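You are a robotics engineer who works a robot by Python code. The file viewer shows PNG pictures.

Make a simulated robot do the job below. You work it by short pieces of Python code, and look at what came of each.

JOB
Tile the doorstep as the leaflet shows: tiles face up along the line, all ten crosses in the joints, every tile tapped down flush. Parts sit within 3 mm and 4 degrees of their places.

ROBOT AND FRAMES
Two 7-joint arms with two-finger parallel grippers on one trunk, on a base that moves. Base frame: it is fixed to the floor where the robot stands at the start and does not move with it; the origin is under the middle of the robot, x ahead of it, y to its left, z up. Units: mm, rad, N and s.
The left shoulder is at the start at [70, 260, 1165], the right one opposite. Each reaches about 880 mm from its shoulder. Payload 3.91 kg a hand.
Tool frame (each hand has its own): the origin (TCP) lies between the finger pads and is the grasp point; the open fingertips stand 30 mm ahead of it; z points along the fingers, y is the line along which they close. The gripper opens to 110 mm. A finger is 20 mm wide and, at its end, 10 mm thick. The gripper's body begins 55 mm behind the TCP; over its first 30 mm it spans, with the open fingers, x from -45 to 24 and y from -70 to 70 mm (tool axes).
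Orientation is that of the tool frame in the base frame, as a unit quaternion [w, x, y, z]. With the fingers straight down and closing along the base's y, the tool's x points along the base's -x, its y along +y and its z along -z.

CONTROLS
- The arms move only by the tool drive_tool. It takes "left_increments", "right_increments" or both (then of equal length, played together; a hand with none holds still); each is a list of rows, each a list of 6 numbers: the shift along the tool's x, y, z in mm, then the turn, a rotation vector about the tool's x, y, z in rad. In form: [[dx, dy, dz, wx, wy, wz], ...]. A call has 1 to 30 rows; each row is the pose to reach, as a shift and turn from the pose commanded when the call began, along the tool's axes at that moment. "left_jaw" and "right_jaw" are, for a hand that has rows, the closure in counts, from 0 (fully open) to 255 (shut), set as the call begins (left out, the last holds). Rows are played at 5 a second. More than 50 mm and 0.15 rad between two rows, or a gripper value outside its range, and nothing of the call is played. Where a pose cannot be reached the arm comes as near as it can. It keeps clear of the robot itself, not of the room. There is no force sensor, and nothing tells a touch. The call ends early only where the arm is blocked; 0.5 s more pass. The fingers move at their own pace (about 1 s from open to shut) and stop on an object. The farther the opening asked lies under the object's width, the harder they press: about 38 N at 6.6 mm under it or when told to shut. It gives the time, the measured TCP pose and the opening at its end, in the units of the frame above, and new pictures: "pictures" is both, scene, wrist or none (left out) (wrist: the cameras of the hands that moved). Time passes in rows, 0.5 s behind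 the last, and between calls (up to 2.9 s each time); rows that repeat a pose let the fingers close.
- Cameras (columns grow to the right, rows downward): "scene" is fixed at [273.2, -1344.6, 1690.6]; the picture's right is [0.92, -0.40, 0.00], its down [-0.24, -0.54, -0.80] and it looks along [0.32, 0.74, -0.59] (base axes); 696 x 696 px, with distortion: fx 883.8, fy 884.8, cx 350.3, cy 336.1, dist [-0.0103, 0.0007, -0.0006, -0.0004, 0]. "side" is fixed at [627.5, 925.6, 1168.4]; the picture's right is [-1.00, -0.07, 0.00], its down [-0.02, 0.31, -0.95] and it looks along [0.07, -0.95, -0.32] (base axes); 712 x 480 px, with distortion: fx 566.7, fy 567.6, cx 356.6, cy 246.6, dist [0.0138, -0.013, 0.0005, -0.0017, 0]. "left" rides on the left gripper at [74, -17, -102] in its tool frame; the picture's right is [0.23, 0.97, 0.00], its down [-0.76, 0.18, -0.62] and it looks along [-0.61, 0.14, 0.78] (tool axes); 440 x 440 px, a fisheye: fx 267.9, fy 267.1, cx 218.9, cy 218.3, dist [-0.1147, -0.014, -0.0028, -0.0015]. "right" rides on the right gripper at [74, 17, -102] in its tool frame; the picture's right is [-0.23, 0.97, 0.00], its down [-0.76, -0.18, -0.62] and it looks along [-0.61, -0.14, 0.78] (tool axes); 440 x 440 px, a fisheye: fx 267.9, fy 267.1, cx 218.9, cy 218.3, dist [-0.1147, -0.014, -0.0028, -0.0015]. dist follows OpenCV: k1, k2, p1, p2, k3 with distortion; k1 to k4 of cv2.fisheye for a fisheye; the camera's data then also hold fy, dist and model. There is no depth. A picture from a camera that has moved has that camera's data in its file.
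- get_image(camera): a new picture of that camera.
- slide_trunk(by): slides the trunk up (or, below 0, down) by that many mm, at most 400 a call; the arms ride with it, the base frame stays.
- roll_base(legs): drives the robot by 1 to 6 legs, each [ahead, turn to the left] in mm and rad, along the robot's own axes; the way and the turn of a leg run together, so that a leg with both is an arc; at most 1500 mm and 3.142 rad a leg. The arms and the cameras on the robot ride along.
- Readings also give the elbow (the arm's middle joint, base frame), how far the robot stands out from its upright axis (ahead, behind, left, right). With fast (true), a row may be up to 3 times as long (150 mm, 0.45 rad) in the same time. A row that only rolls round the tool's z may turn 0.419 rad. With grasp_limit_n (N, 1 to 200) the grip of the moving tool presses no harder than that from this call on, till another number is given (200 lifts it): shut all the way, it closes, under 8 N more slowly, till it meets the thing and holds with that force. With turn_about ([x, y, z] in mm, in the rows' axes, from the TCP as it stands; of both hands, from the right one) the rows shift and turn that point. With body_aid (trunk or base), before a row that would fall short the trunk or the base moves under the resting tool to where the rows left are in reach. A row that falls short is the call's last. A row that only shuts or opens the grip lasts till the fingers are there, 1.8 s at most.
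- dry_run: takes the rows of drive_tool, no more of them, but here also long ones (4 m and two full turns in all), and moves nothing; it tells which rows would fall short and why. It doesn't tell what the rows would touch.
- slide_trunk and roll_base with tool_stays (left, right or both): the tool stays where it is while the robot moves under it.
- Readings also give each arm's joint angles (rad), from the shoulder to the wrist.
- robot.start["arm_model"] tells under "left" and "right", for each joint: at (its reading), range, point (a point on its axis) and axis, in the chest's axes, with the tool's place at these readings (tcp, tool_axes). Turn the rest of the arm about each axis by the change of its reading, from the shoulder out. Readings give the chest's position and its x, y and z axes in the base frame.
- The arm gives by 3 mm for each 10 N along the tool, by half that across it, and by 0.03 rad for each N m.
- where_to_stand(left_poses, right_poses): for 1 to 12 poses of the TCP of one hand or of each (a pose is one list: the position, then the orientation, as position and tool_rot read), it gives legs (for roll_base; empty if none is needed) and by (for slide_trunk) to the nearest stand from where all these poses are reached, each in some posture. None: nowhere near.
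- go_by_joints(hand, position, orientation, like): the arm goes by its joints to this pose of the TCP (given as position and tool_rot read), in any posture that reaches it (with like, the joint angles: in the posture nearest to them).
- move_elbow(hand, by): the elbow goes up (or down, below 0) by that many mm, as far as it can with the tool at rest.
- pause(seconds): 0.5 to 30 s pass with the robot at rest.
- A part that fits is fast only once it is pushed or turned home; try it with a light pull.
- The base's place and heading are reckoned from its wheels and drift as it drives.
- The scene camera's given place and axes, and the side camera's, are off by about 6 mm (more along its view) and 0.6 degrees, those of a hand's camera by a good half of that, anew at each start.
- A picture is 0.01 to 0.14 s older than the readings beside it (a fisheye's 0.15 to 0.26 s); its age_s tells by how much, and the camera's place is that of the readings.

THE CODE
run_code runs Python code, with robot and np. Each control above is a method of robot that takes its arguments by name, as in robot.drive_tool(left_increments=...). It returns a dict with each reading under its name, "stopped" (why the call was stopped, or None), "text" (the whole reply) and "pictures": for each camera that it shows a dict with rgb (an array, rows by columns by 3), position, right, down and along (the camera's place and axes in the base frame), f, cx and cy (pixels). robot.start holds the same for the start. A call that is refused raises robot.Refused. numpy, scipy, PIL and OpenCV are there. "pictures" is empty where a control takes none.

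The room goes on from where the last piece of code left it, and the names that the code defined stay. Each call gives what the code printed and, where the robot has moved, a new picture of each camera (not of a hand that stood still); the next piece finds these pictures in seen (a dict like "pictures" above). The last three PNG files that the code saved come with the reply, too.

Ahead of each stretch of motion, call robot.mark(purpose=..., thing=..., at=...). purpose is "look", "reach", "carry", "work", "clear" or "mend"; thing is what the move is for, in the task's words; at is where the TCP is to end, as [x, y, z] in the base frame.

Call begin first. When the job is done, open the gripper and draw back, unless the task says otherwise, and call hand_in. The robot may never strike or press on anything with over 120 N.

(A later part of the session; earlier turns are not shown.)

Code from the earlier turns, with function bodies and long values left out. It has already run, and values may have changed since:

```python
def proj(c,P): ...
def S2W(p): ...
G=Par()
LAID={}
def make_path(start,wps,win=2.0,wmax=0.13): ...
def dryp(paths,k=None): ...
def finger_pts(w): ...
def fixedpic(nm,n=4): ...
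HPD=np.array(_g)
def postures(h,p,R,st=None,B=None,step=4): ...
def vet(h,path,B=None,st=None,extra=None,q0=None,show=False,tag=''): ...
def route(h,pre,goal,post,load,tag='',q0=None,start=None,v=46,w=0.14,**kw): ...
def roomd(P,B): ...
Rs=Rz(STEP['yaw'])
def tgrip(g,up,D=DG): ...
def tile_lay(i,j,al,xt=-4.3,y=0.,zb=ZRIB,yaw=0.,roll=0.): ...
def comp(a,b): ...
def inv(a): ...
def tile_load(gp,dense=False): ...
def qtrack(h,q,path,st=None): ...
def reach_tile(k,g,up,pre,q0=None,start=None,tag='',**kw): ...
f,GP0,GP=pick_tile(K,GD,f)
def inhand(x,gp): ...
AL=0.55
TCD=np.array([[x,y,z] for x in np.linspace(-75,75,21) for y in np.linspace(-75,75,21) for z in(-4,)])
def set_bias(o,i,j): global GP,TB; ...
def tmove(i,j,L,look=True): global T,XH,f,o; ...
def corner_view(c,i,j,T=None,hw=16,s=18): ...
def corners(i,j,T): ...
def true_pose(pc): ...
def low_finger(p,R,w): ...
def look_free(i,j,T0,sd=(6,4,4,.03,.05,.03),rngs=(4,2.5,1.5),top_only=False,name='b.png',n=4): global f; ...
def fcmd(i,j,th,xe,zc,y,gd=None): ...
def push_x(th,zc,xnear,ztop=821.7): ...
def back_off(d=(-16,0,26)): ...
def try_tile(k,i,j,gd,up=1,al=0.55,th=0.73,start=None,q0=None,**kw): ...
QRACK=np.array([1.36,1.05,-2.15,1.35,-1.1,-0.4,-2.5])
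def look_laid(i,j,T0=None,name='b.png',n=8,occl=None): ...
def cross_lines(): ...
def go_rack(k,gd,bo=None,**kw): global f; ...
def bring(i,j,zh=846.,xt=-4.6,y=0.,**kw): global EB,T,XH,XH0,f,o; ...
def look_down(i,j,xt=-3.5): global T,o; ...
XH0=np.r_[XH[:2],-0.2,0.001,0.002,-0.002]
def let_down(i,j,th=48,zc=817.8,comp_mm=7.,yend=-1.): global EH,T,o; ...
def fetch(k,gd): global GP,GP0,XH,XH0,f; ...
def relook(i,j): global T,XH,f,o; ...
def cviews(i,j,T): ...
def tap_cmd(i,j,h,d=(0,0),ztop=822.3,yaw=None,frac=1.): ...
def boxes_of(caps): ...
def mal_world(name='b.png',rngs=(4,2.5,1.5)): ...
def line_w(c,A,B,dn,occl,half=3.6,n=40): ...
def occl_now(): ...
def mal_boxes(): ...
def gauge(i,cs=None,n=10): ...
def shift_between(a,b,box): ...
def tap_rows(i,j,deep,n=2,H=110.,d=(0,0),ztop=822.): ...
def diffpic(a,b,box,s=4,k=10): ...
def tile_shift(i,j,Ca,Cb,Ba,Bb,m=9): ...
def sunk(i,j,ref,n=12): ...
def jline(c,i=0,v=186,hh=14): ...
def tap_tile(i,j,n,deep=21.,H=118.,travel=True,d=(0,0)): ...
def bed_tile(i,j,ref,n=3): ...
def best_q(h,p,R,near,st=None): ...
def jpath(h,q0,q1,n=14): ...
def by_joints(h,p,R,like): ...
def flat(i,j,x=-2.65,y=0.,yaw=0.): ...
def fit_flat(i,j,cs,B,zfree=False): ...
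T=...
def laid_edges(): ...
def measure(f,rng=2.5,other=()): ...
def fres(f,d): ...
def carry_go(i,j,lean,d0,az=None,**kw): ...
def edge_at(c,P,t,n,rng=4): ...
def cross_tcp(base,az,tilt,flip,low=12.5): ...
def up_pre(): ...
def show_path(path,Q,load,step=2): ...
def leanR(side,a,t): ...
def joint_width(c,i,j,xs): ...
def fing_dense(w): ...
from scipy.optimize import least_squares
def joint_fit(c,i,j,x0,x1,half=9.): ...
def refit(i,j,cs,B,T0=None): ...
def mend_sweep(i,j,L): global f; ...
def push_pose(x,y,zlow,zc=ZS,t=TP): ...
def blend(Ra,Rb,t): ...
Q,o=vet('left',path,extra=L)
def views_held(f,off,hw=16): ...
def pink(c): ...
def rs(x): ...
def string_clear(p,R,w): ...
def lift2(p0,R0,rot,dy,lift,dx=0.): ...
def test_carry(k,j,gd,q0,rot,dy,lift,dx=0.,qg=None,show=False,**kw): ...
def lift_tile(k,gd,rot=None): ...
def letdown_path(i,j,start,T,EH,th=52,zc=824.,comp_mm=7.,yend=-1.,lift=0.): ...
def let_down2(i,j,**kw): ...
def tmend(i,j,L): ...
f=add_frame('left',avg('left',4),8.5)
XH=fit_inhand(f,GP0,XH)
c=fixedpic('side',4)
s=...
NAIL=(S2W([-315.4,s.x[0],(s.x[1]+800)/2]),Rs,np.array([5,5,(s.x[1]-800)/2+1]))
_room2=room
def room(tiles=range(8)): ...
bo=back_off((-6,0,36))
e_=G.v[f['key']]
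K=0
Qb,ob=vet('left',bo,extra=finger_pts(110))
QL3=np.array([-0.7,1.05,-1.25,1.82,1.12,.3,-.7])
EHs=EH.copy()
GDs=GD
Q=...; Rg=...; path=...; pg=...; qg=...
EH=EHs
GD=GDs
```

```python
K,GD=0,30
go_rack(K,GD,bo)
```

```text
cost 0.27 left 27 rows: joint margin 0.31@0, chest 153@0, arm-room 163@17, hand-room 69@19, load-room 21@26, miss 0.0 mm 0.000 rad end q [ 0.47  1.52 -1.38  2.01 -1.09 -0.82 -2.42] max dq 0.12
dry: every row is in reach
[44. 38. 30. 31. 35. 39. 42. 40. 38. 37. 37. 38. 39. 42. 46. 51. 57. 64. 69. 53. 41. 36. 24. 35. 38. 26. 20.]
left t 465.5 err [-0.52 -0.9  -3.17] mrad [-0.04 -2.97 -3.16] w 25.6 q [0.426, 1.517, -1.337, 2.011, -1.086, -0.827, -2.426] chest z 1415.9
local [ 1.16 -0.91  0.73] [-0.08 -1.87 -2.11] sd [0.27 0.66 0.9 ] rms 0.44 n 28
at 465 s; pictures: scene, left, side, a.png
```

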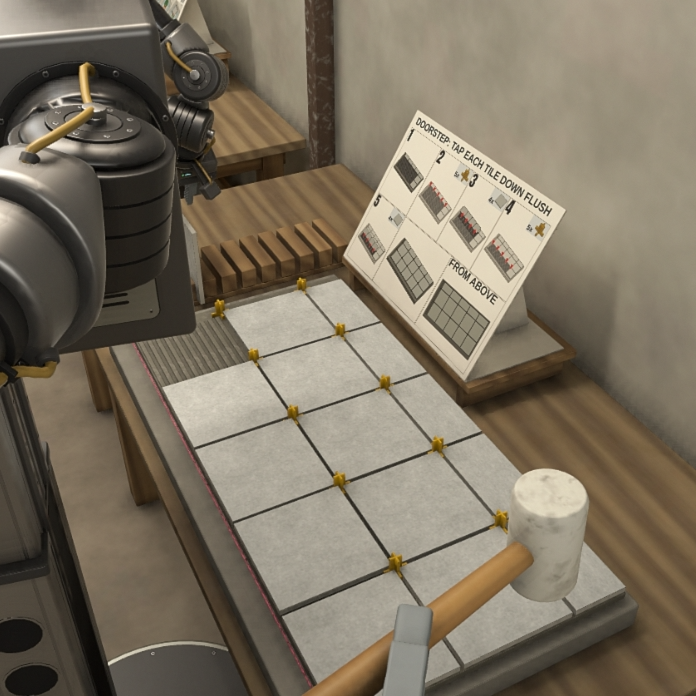

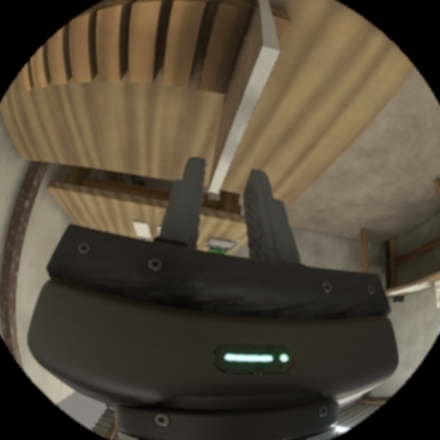

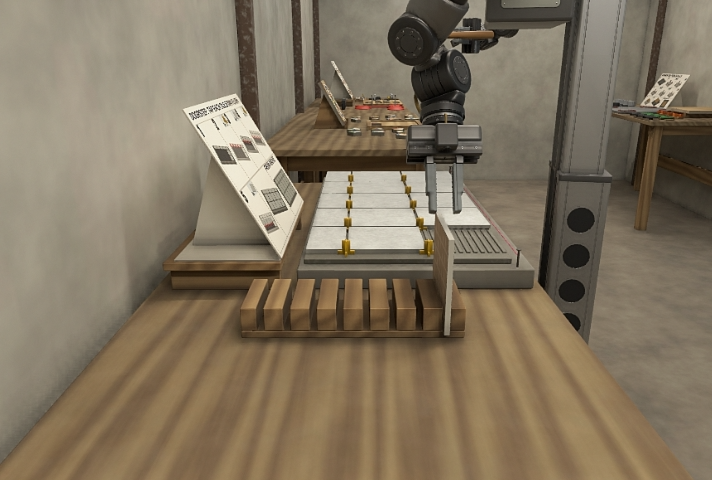

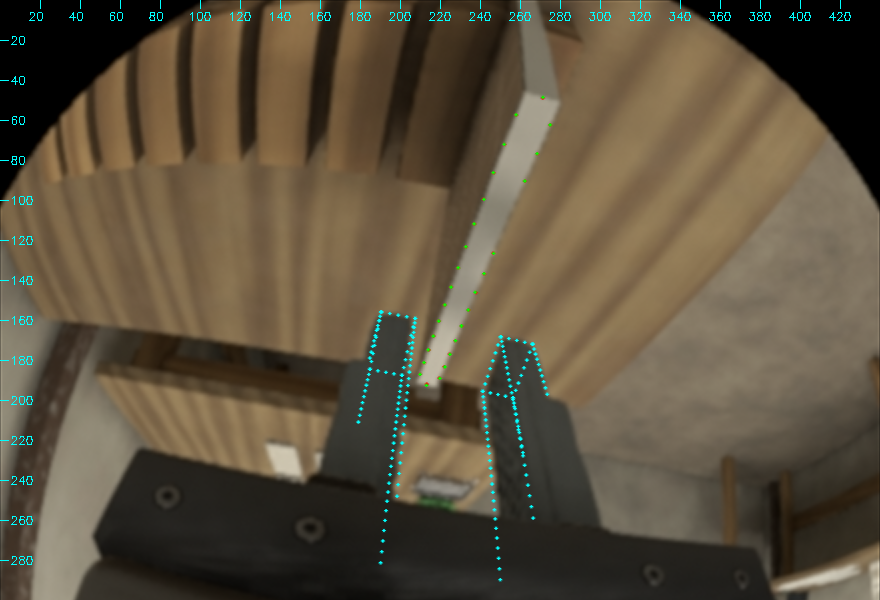

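```python
LIFT=(-0.45,-60,100)
fetch(K,GD)
GP=inv(inhand(np.r_[XH[:2],XH0[2:]],GP0))
QLAY=QL3; TB0=dict(xt=-0.7,y=-1.8,zb=-1.0,yaw=-0.005)
ph,Rh=comp(tile_lay(1,3,AL,xt=-4.6-TB0['xt'],y=.5-TB0['y'],zb=846-TB0['zb'],yaw=-TB0['yaw']),GP); xf=lambda p,R:(3*np.maximum(0,np.abs(R[:,2,:]@GP[1][1])-0.48))[:,None]
path,Q=route('left',[],(ph+[0,0,40],Rh),[(ph,Rh,20)],tile_load(GP),xfeat=xf,mload=42.,extraB=cross_lines(),qg=QLAY,ntry=1); L=(TCD-GP[0])@GP[1]; show_path(path,Q,L); r=dryp({'left':path})
```

```text
left 4 rows: joint margin 0.39@0, chest 194@3, arm-room 114@3, hand-room 33@3, load-room 7@2, miss 0.0 mm 0.000 rad end q [ 0.37  1.43 -1.38  1.87 -0.93 -0.84 -2.53] max dq 0.06
left t 467.5 err [-0.57 -2.04 -0.7 ] mrad [ 2.84 -2.15  0.21] w 8.8 q [0.365, 1.421, -1.374, 1.869, -0.922, -0.852, -2.534] chest z 1415.9
local [ 1.53 -0.82 -1.31] [ 2.44 -2.45 -0.89] sd [0.88 2.   2.71] rms 0.37 n 5
grip [-71.25   7.14  -0.47] nominal [-72.93   6.92   0.  ] turn [-0.59  1.31 -2.41]
left 8 rows: joint margin 0.33@7, chest 194@0, arm-room 222@0, hand-room 140@0, load-room -22@1, miss 0.0 mm 0.000 rad end q [ 0.49  1.8  -1.3   2.19 -0.82 -0.31 -2.62] max dq 0.15
[-22. -22.   0.  26.  45.  54.  60.  62.] [97. 97. 95. 82. 69. 73. 78. 79.]
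dry: every row is in reach
left t 469.5 err [ 0.58 -2.38 -0.53] mrad [ 4.01 -2.42 -3.38] w 8.8 q [0.585, 1.794, -1.367, 2.196, -0.855, -0.321, -2.615] chest z 1415.8
in hand [-2.59 -0.64 -0.3 ] [4.56 3.07 4.98] sd [0.57 0.41 0.16] [1.39 1.37 3.77] rms 0.71 n 74
cost 0.32 left 26 rows: joint margin 0.02@23, chest 169@25, arm-room 157@25, hand-room 82@25, load-room 30@25, miss 0.0 mm 0.000 rad end q [-0.33  1.06 -1.8   1.78  1.44  0.2  -0.62] max dq 0.22
[[   0.58    1.8    -1.37    2.19   -0.85   -0.3    -2.59  547.71   16.57 1039.    278.1    62.8    80.09]
 [   0.56    1.82   -1.44    2.2    -0.81   -0.23   -2.4   513.19    6.67 1032.32  268.66   64.17   75.03]
 [   0.54    1.84   -1.52    2.2    -0.75   -0.14   -2.2   477.66   -8.85 1027.75  261.68   65.     84.3 ]
 [   0.53    1.84   -1.6     2.21   -0.65   -0.04   -2.01  451.17  -33.52 1023.69  250.13   33.53   96.04]
 [   0.52    1.82   -1.71    2.21   -0.5     0.05   -1.84  438.25  -66.64 1016.62  226.6    42.19  104.82]
 [   0.52    1.78   -1.84    2.19   -0.28    0.13   -1.68  437.25 -101.18 1007.    196.66   41.72  106.2 ]
 [   0.5     1.71   -1.98    2.17   -0.      0.19   -1.52  440.45 -130.3   995.85  170.65   41.29   83.73]
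 [   0.45    1.62   -2.13    2.14    0.32    0.23   -1.36  443.63 -151.8   984.47  151.2    40.86   64.83]
 [   0.34    1.49   -2.23    2.09    0.69    0.24   -1.18  445.1  -165.52  973.78  135.72   40.62   50.19]
 [   0.19    1.35   -2.26    2.04    1.05    0.23   -1.    444.94 -173.22  966.23  121.13   43.68   40.54]
 [   0.02    1.22   -2.23    1.98    1.36    0.21   -0.84  442.76 -175.33  963.92  115.53   52.49   38.48]
 [  -0.33    1.15   -1.83    1.93    1.42    0.23   -0.72  437.85 -172.44  961.05  113.61   59.55   41.18]
 [  -0.33    1.07   -1.8     1.8     1.44    0.21   -0.63  436.98 -171.82  931.72   87.37   31.59   13.19]]
dry: every row is in reach
at 470 s; pictures: scene, left, side
```

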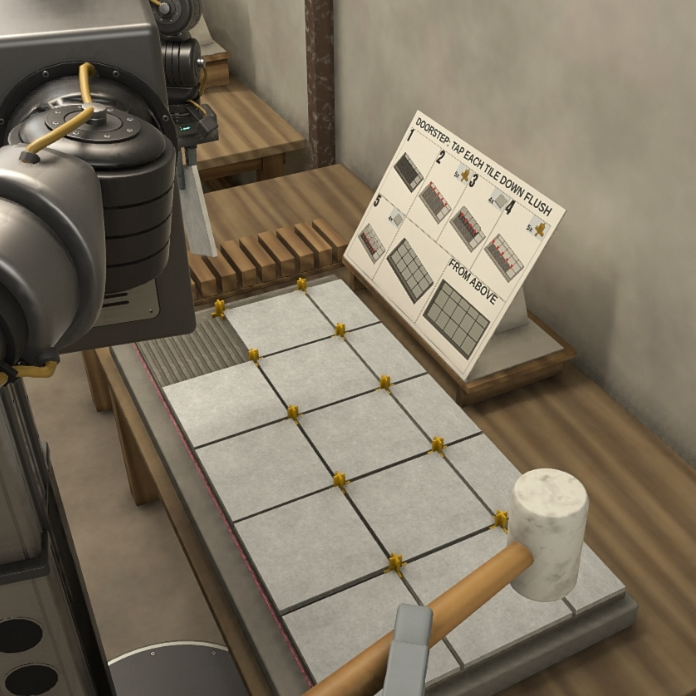

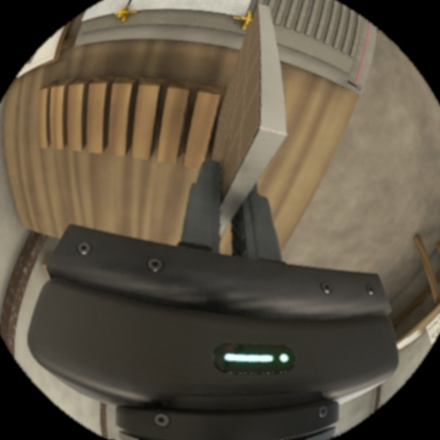

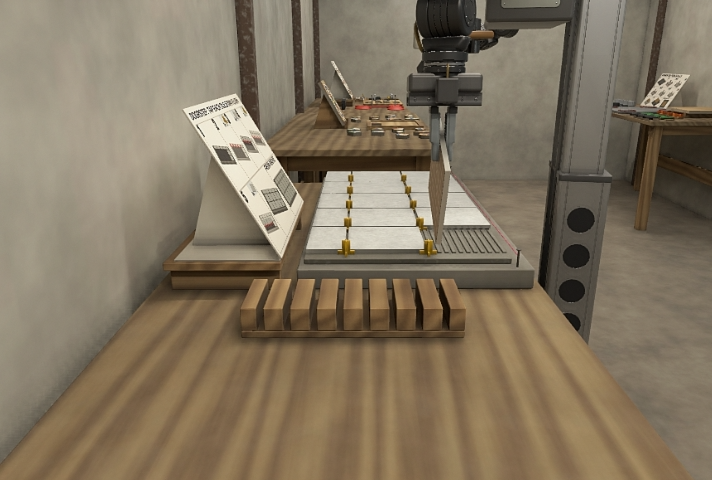

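```python
bring(1,3,y=0.5)
```

```text
cost 0.32 left 26 rows: joint margin 0.02@23, chest 169@25, arm-room 157@25, hand-room 82@25, load-room 30@25, miss 0.0 mm 0.000 rad end q [-0.33  1.06 -1.8   1.78  1.44  0.2  -0.62] max dq 0.22
twist 0.49 room 34 crosses [41. 39. 38. 41. 41. 28. 13.  8.]
dry: every row is in reach
left t 475.1 err [ 1.28 -0.79 -1.66] mrad [-5.31  5.28 -0.47] w 8.8 q [-0.457, 1.073, -1.6, 1.792, 1.325, 0.241, -0.632] chest z 1416.3
in hand [-3.34 -0.12 -0.15] [ 1.37  2.63 -4.47] sd [0.6  0.43 0.17] [1.24 1.18 3.27] rms 0.69 n 77
hand error [ 1.17 -1.65 -0.97] [-7.29  5.09 -6.39] in hand [-2.85 -0.18 -0.15] [1.22 4.08 2.63] rms 0.61 [33, 84] 43
far top edge x (right,left) [-3.48 -3.72] y 0.20 far bottom z [845.65 844.93] yaw 1.6 roll -4.8 mrad, tilt 32.0 deg
{'xt': 0.2647, 'y': -2.1118, 'zb': -1.6468, 'yaw': -0.0034, 'roll': -0.0048}
at 475 s; pictures: scene, left, side, b.png, a.png
```

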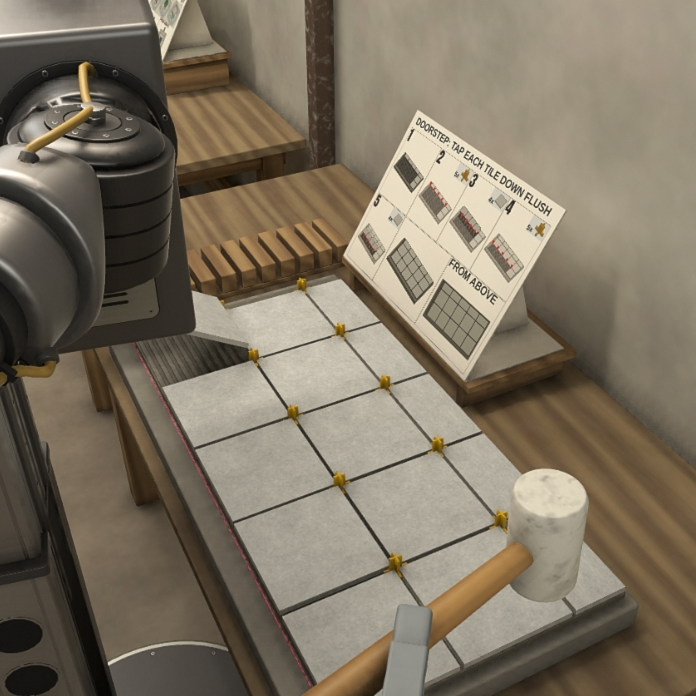

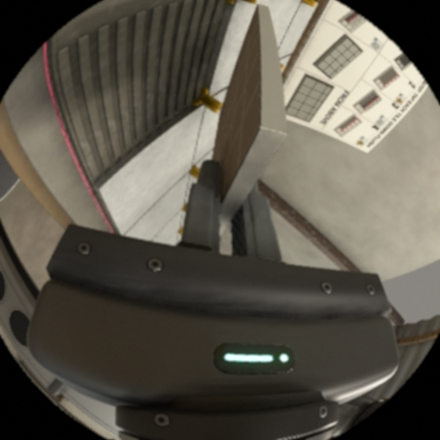

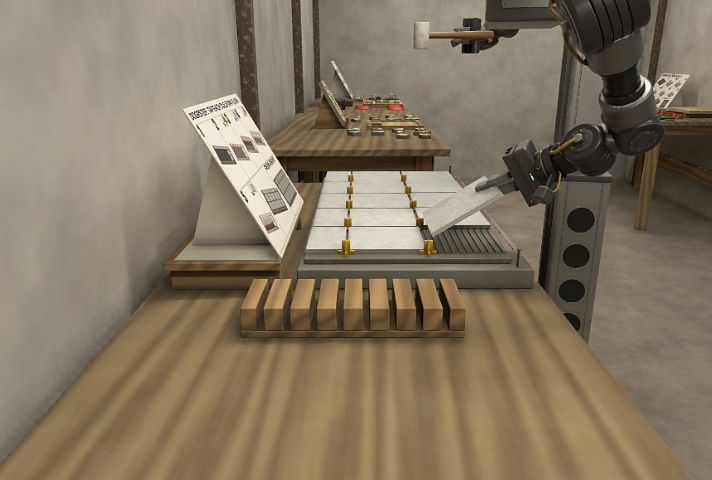

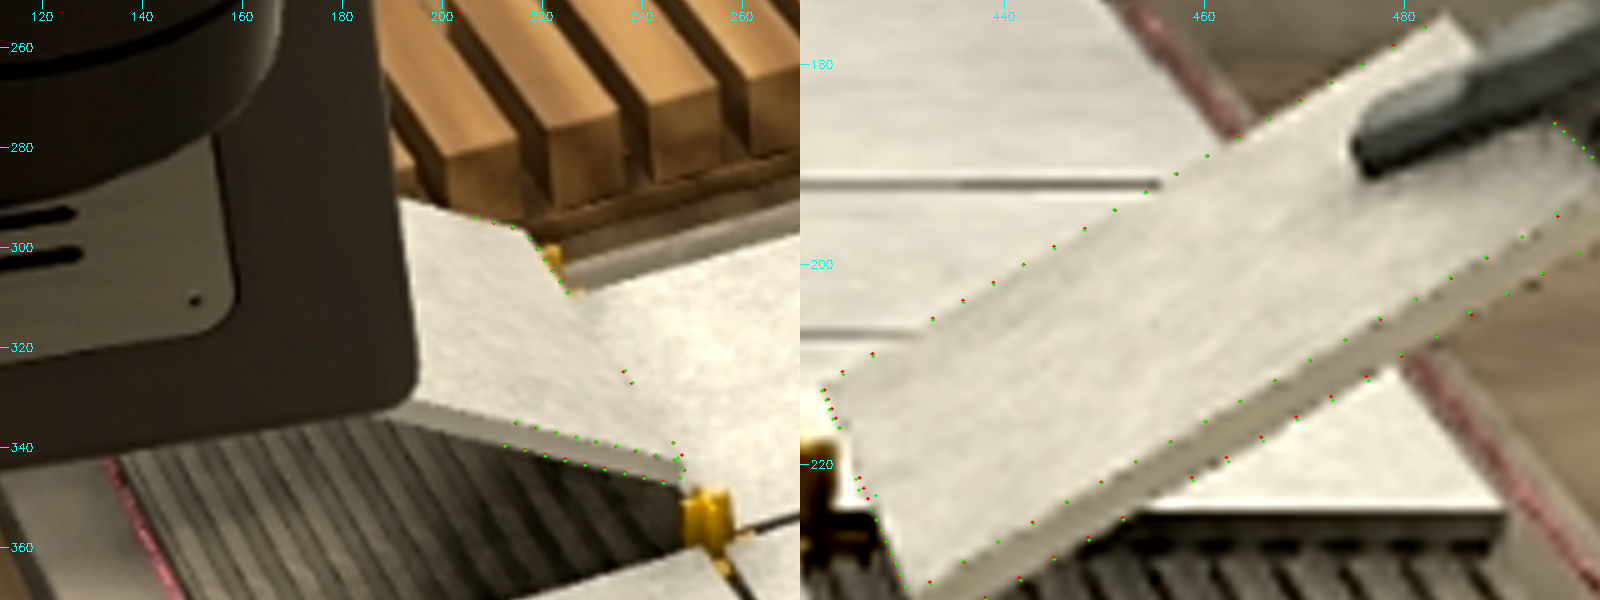

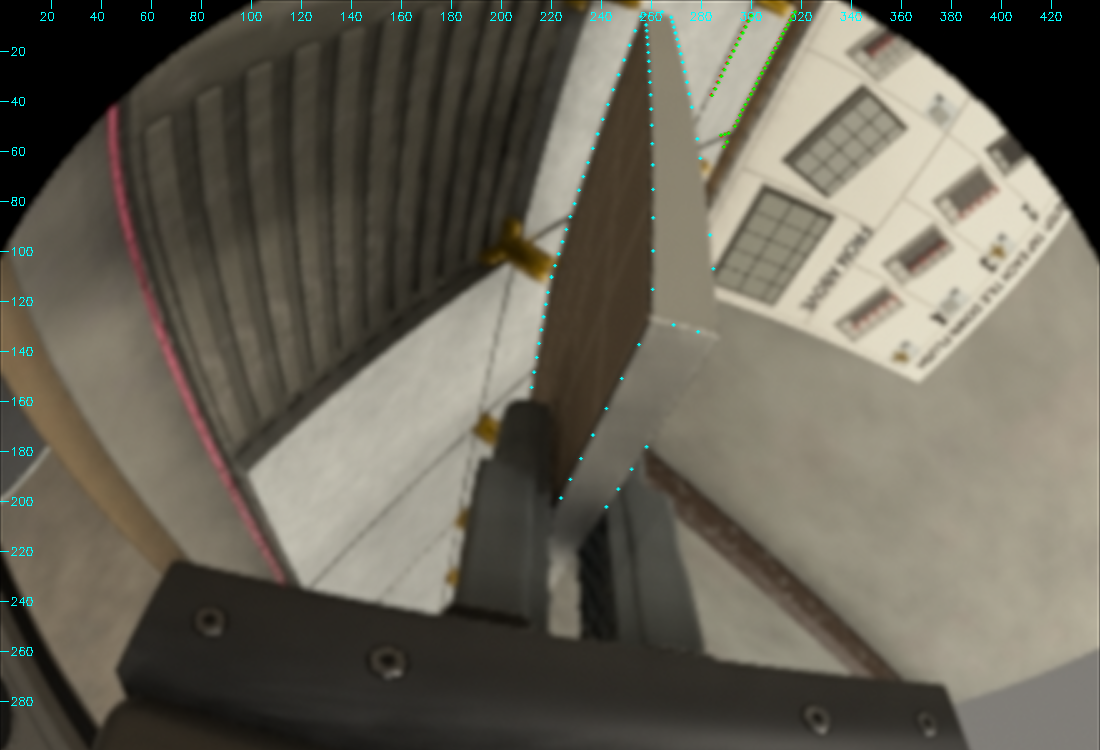

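```python
TB['zb']=-0.6
tmove(1,3,[(-4.0,0.25,843),(-4.4,0.25,840),(-4.4,0.25,837.5),(-4.4,0.25,836)]); cviews(1,3,T)
```

```text
left t 476.3 err [ 1.3  -2.13 -2.1 ] mrad [-2.37  3.63 -0.94] w 8.8 q [-0.548, 1.047, -1.447, 1.763, 1.244, 0.267, -0.642] chest z 1418.3
hand error [ 0.4  -2.2  -0.12] [-3.62  7.02 -6.58] in hand [-2.36 -0.62  0.11] [-0.32  3.4   3.28] rms 0.67 [29, 85] 53
far top edge x (right,left) [-4.61 -4.78] y -0.34 far bottom z [835.34 835.76] yaw 1.1 roll 2.8 mrad, tilt 32.0 deg
at 476 s; pictures: scene, left, side, b.png, a.png, c.png
```

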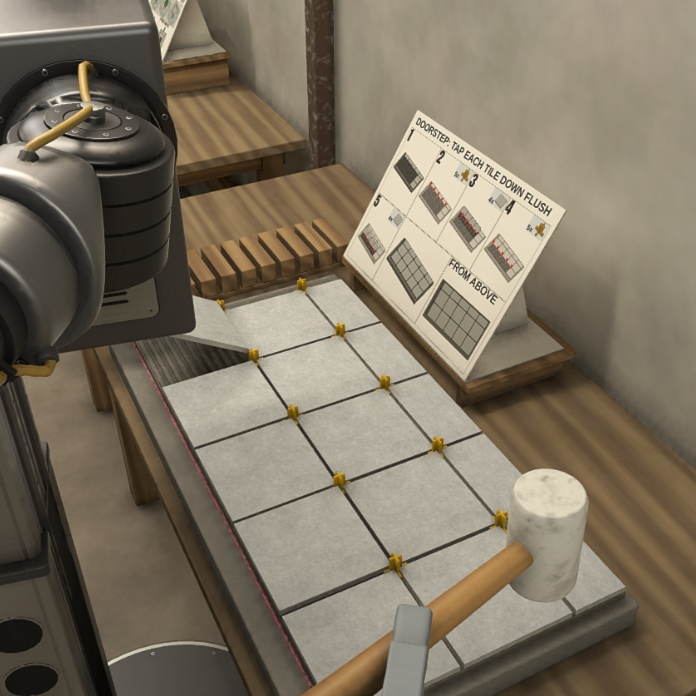

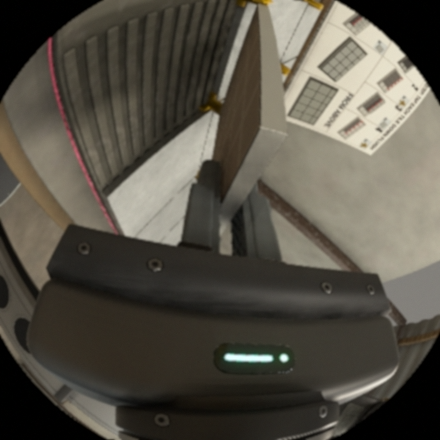

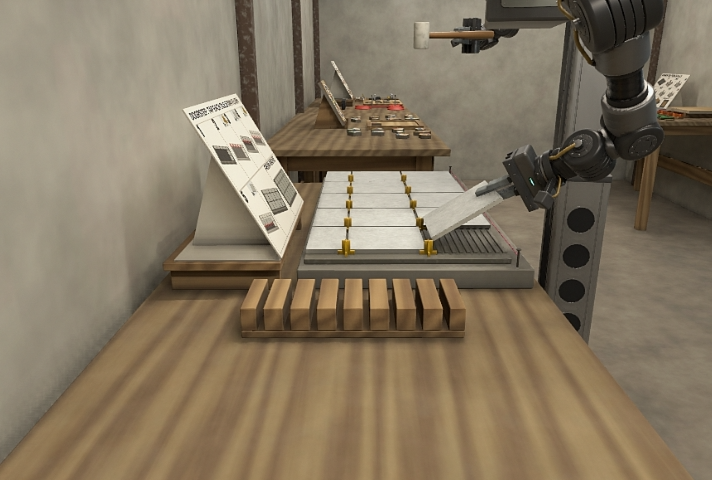

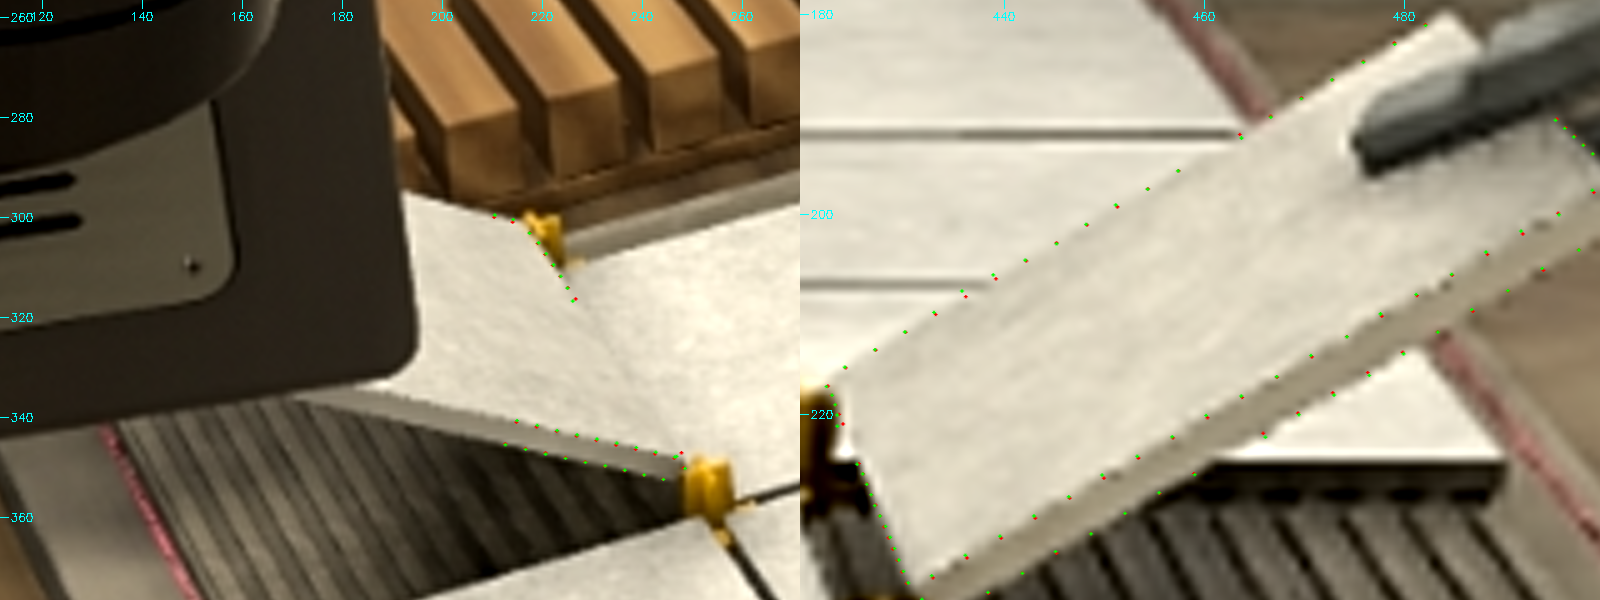

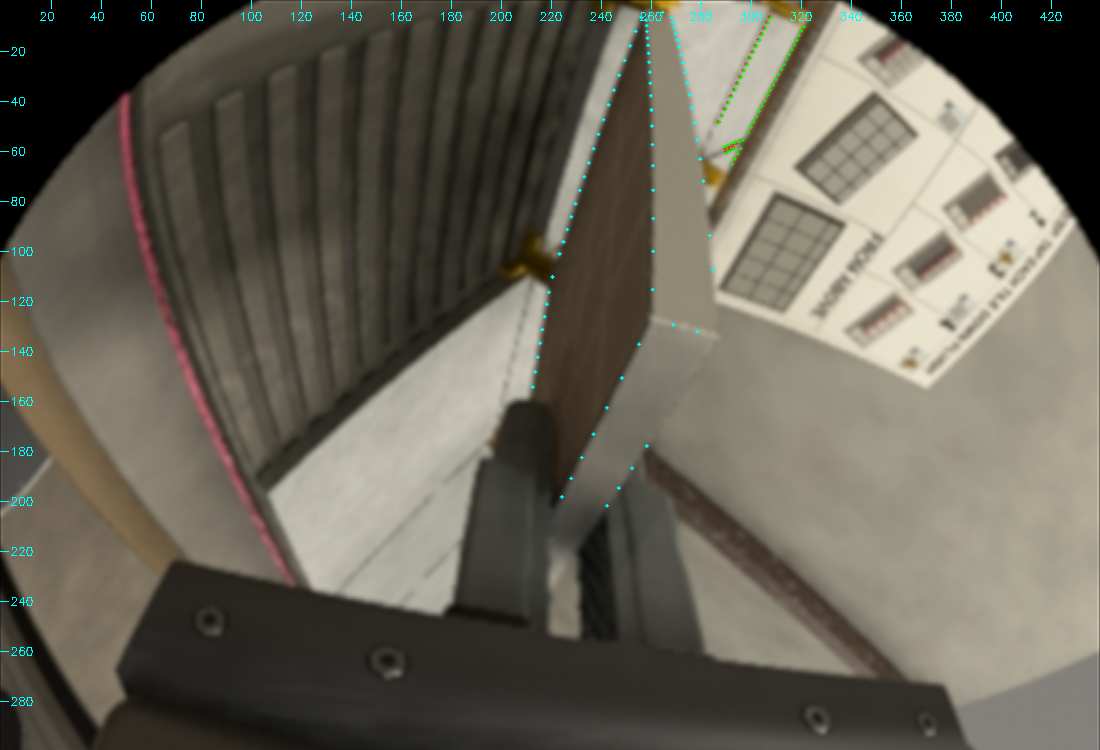

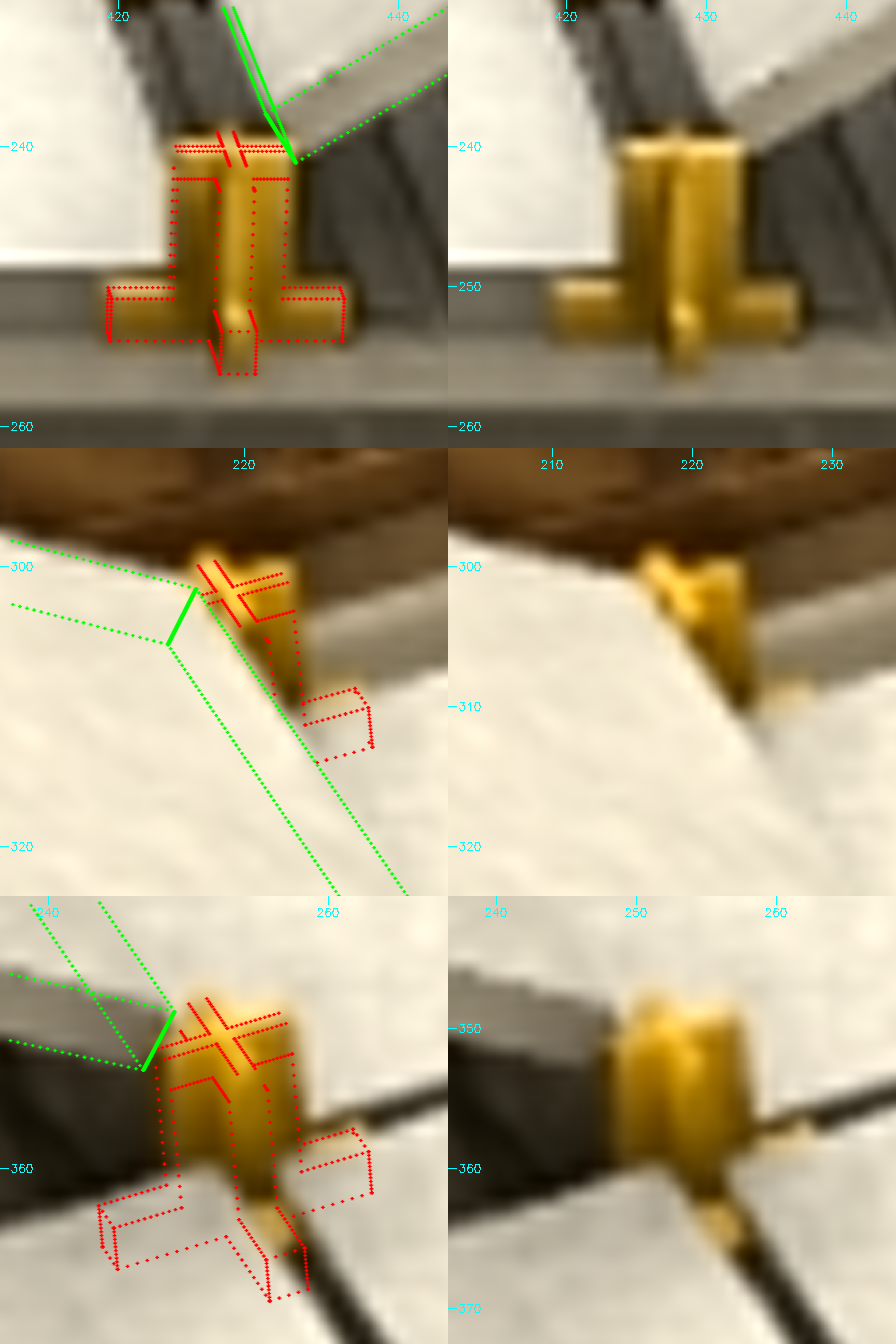

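```python
set_bias(o,1,3); TB['y']+=0.15; TB['roll']=-0.001
tmove(1,3,[(-4.5,0.35,835),(-4.4,0.45,833),(-4.4,0.45,830.5),(-4.3,0.45,828)]); cviews(1,3,T)
```

```text
{'xt': -0.0717, 'y': -2.6944, 'zb': -0.9847, 'yaw': -0.0023, 'roll': -0.002}
left t 477.6 err [ 0.37 -1.96 -1.05] mrad [1.39 4.37 0.19] w 8.8 q [-0.541, 1.03, -1.44, 1.728, 1.237, 0.271, -0.621] chest z 1418.2
hand error [ 0.55 -2.5  -0.9 ] [-2.84  8.13 -5.29] in hand [-2.69 -0.48 -0.04] [1.24 3.78 0.67] rms 0.68 [40, 84] 56
far top edge x (right,left) [-4.72 -4.46] y 0.02 far bottom z [827.05 827.01] yaw -1.7 roll -0.2 mrad, tilt 32.1 deg
at 478 s; pictures: scene, left, side, b.png, a.png, c.png
```

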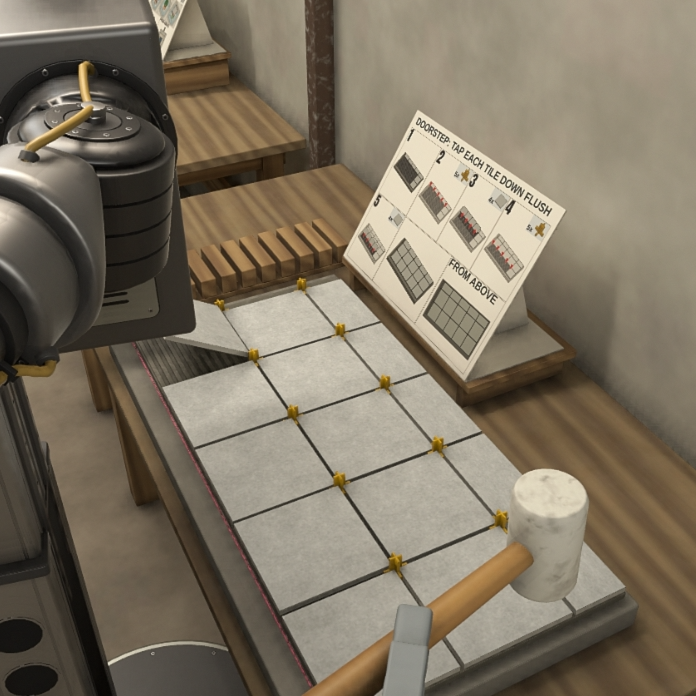

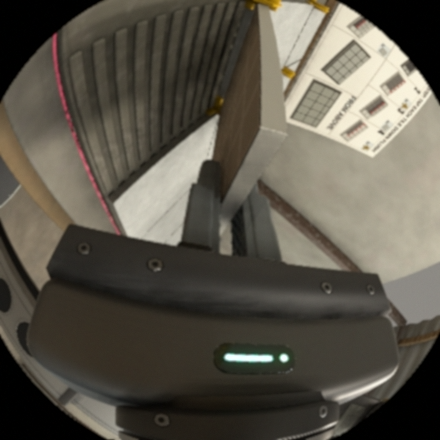

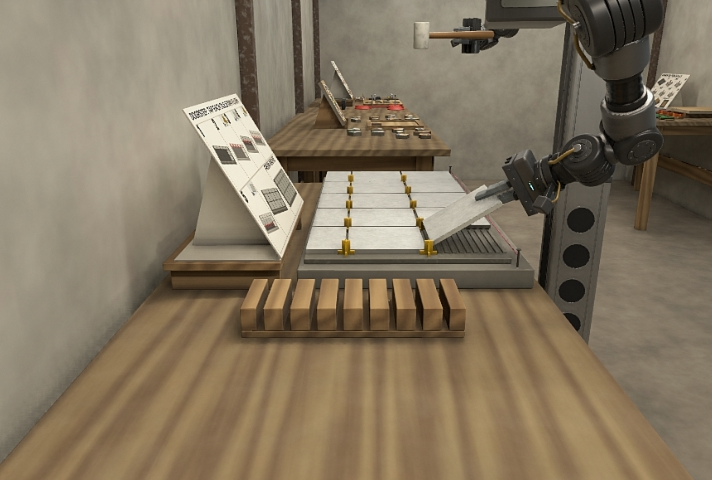

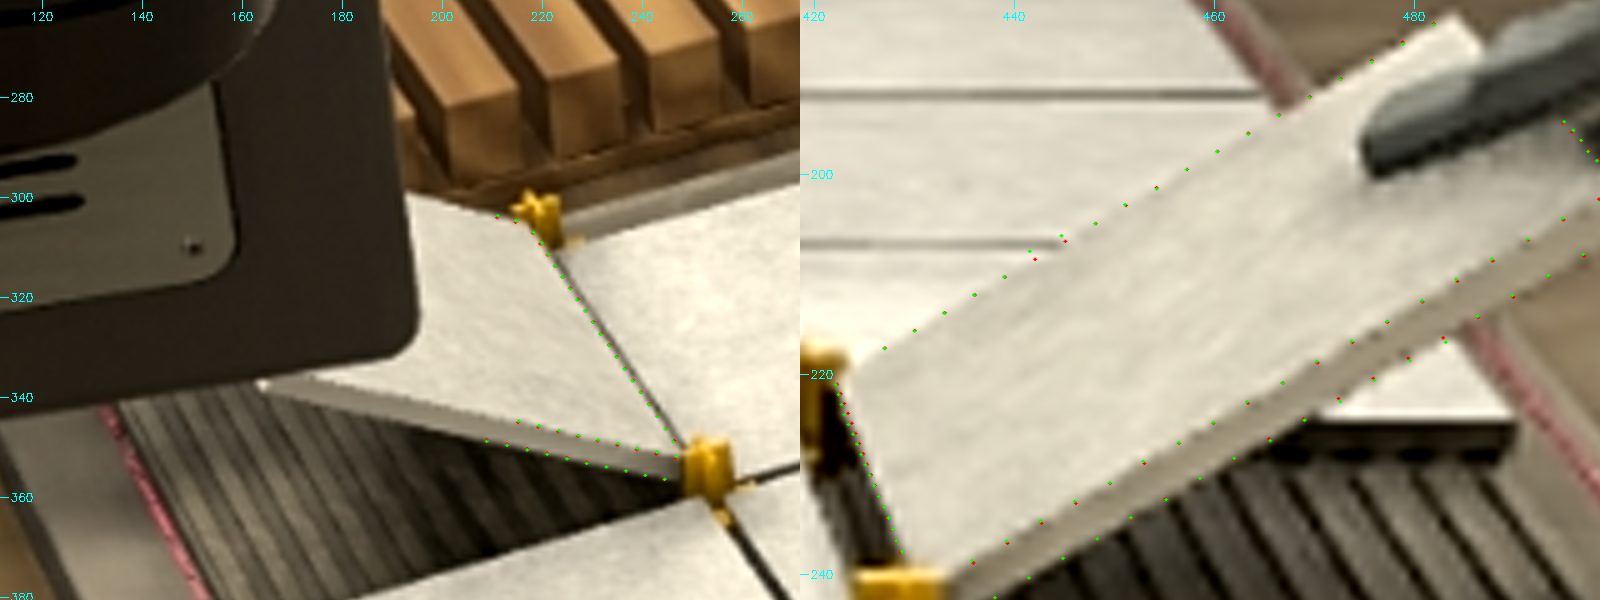

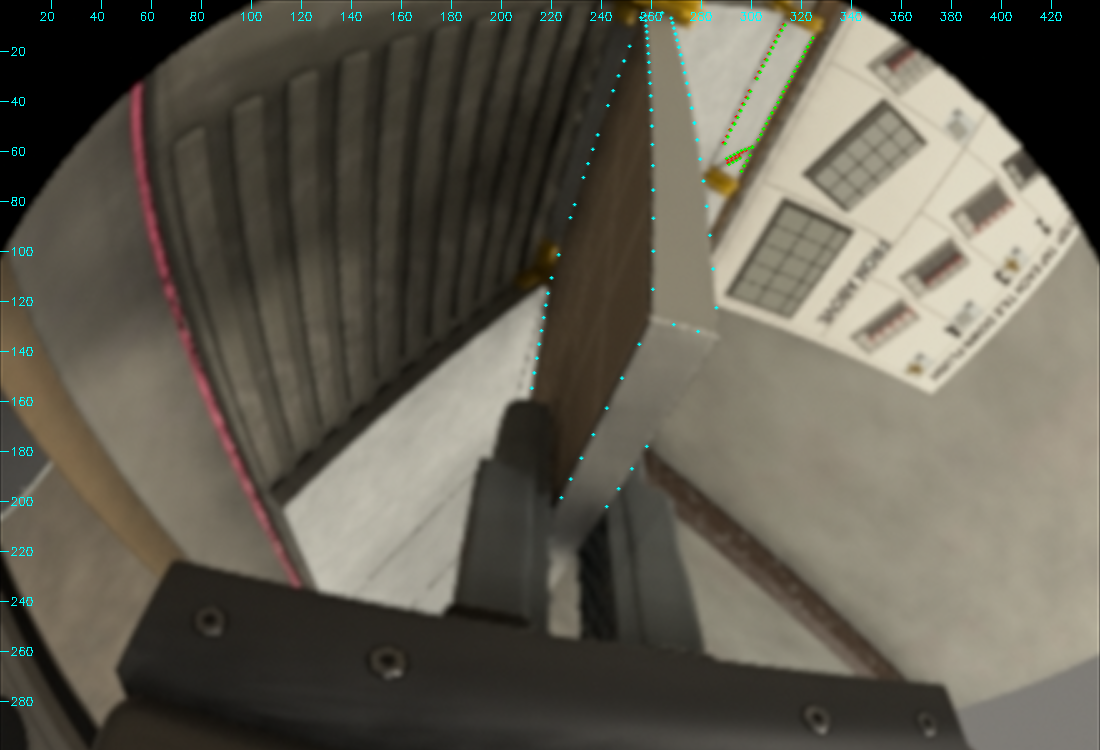

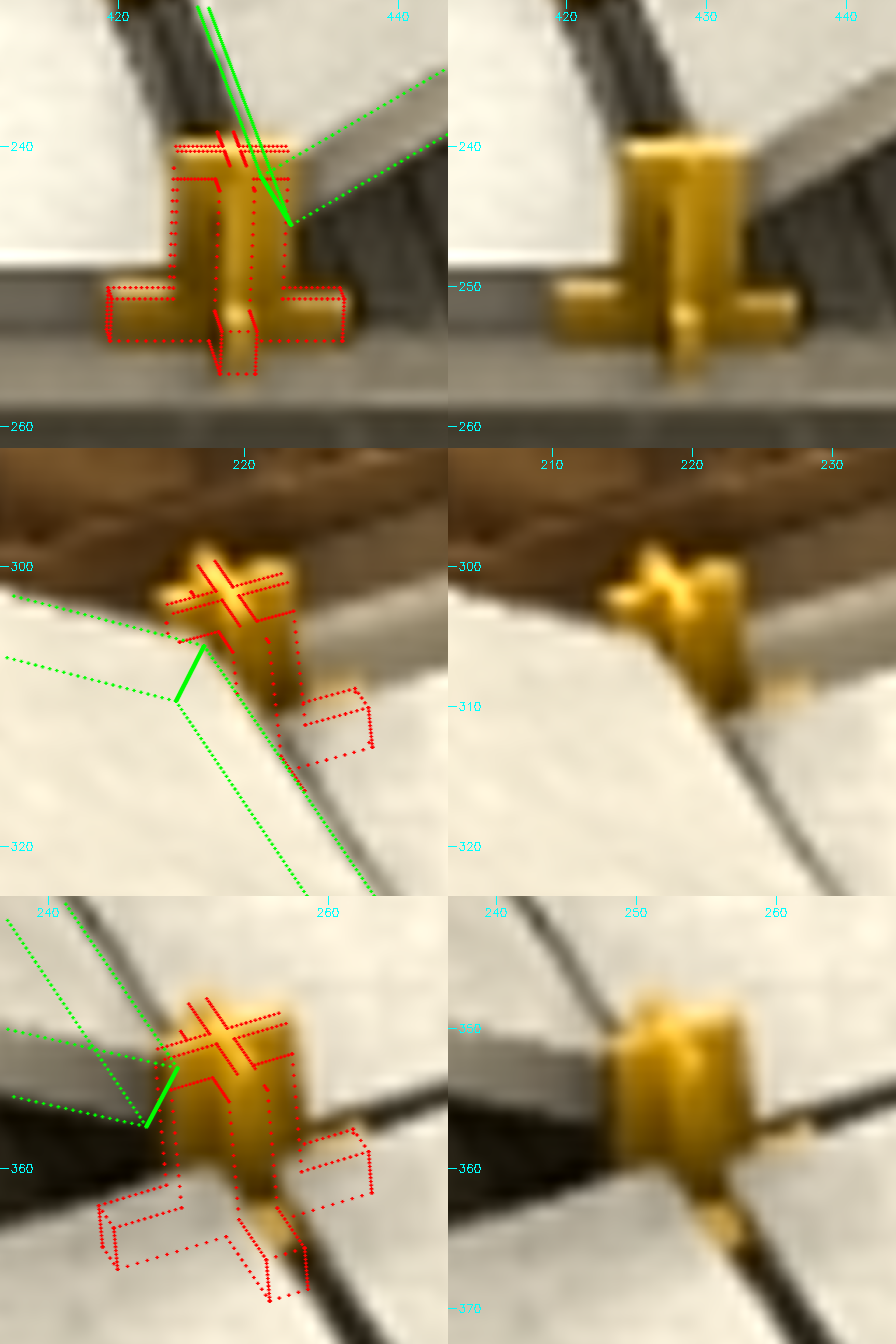

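```python
set_bias(o,1,3); TB['zb']=-1.0; TB['y']=-2.8; TB['yaw']=-0.004; TB['roll']=-0.001
tmove(1,3,[(-4.3,0.25,824),(-4.0,0.25,820),(-3.6,0.25,817.2),(-3.2,0.25,815.6),(-3.0,0.25,815.0)]); cviews(1,3,T)
```

```text
{'xt': -0.3977, 'y': -2.9789, 'zb': -1.8908, 'yaw': -0.004, 'roll': -0.0012}
left t 479.0 err [ 0.69 -3.05  0.13] mrad [ 2.97 -0.91  2.06] w 8.8 q [-0.532, 1.002, -1.428, 1.676, 1.229, 0.276, -0.597] chest z 1418.2
hand error [ 0.6  -2.97 -0.43] [-3.    1.34 -3.27] in hand [-3.07 -0.69 -0.08] [ 1.66  1.46 -1.18] rms 0.71 [42, 80] 59
far top edge x (right,left) [-2.6  -2.63] y -0.66 far bottom z [815.86 815.65] yaw 0.2 roll -1.4 mrad, tilt 31.6 deg
at 479 s; pictures: scene, left, side, b.png, a.png, c.png
```

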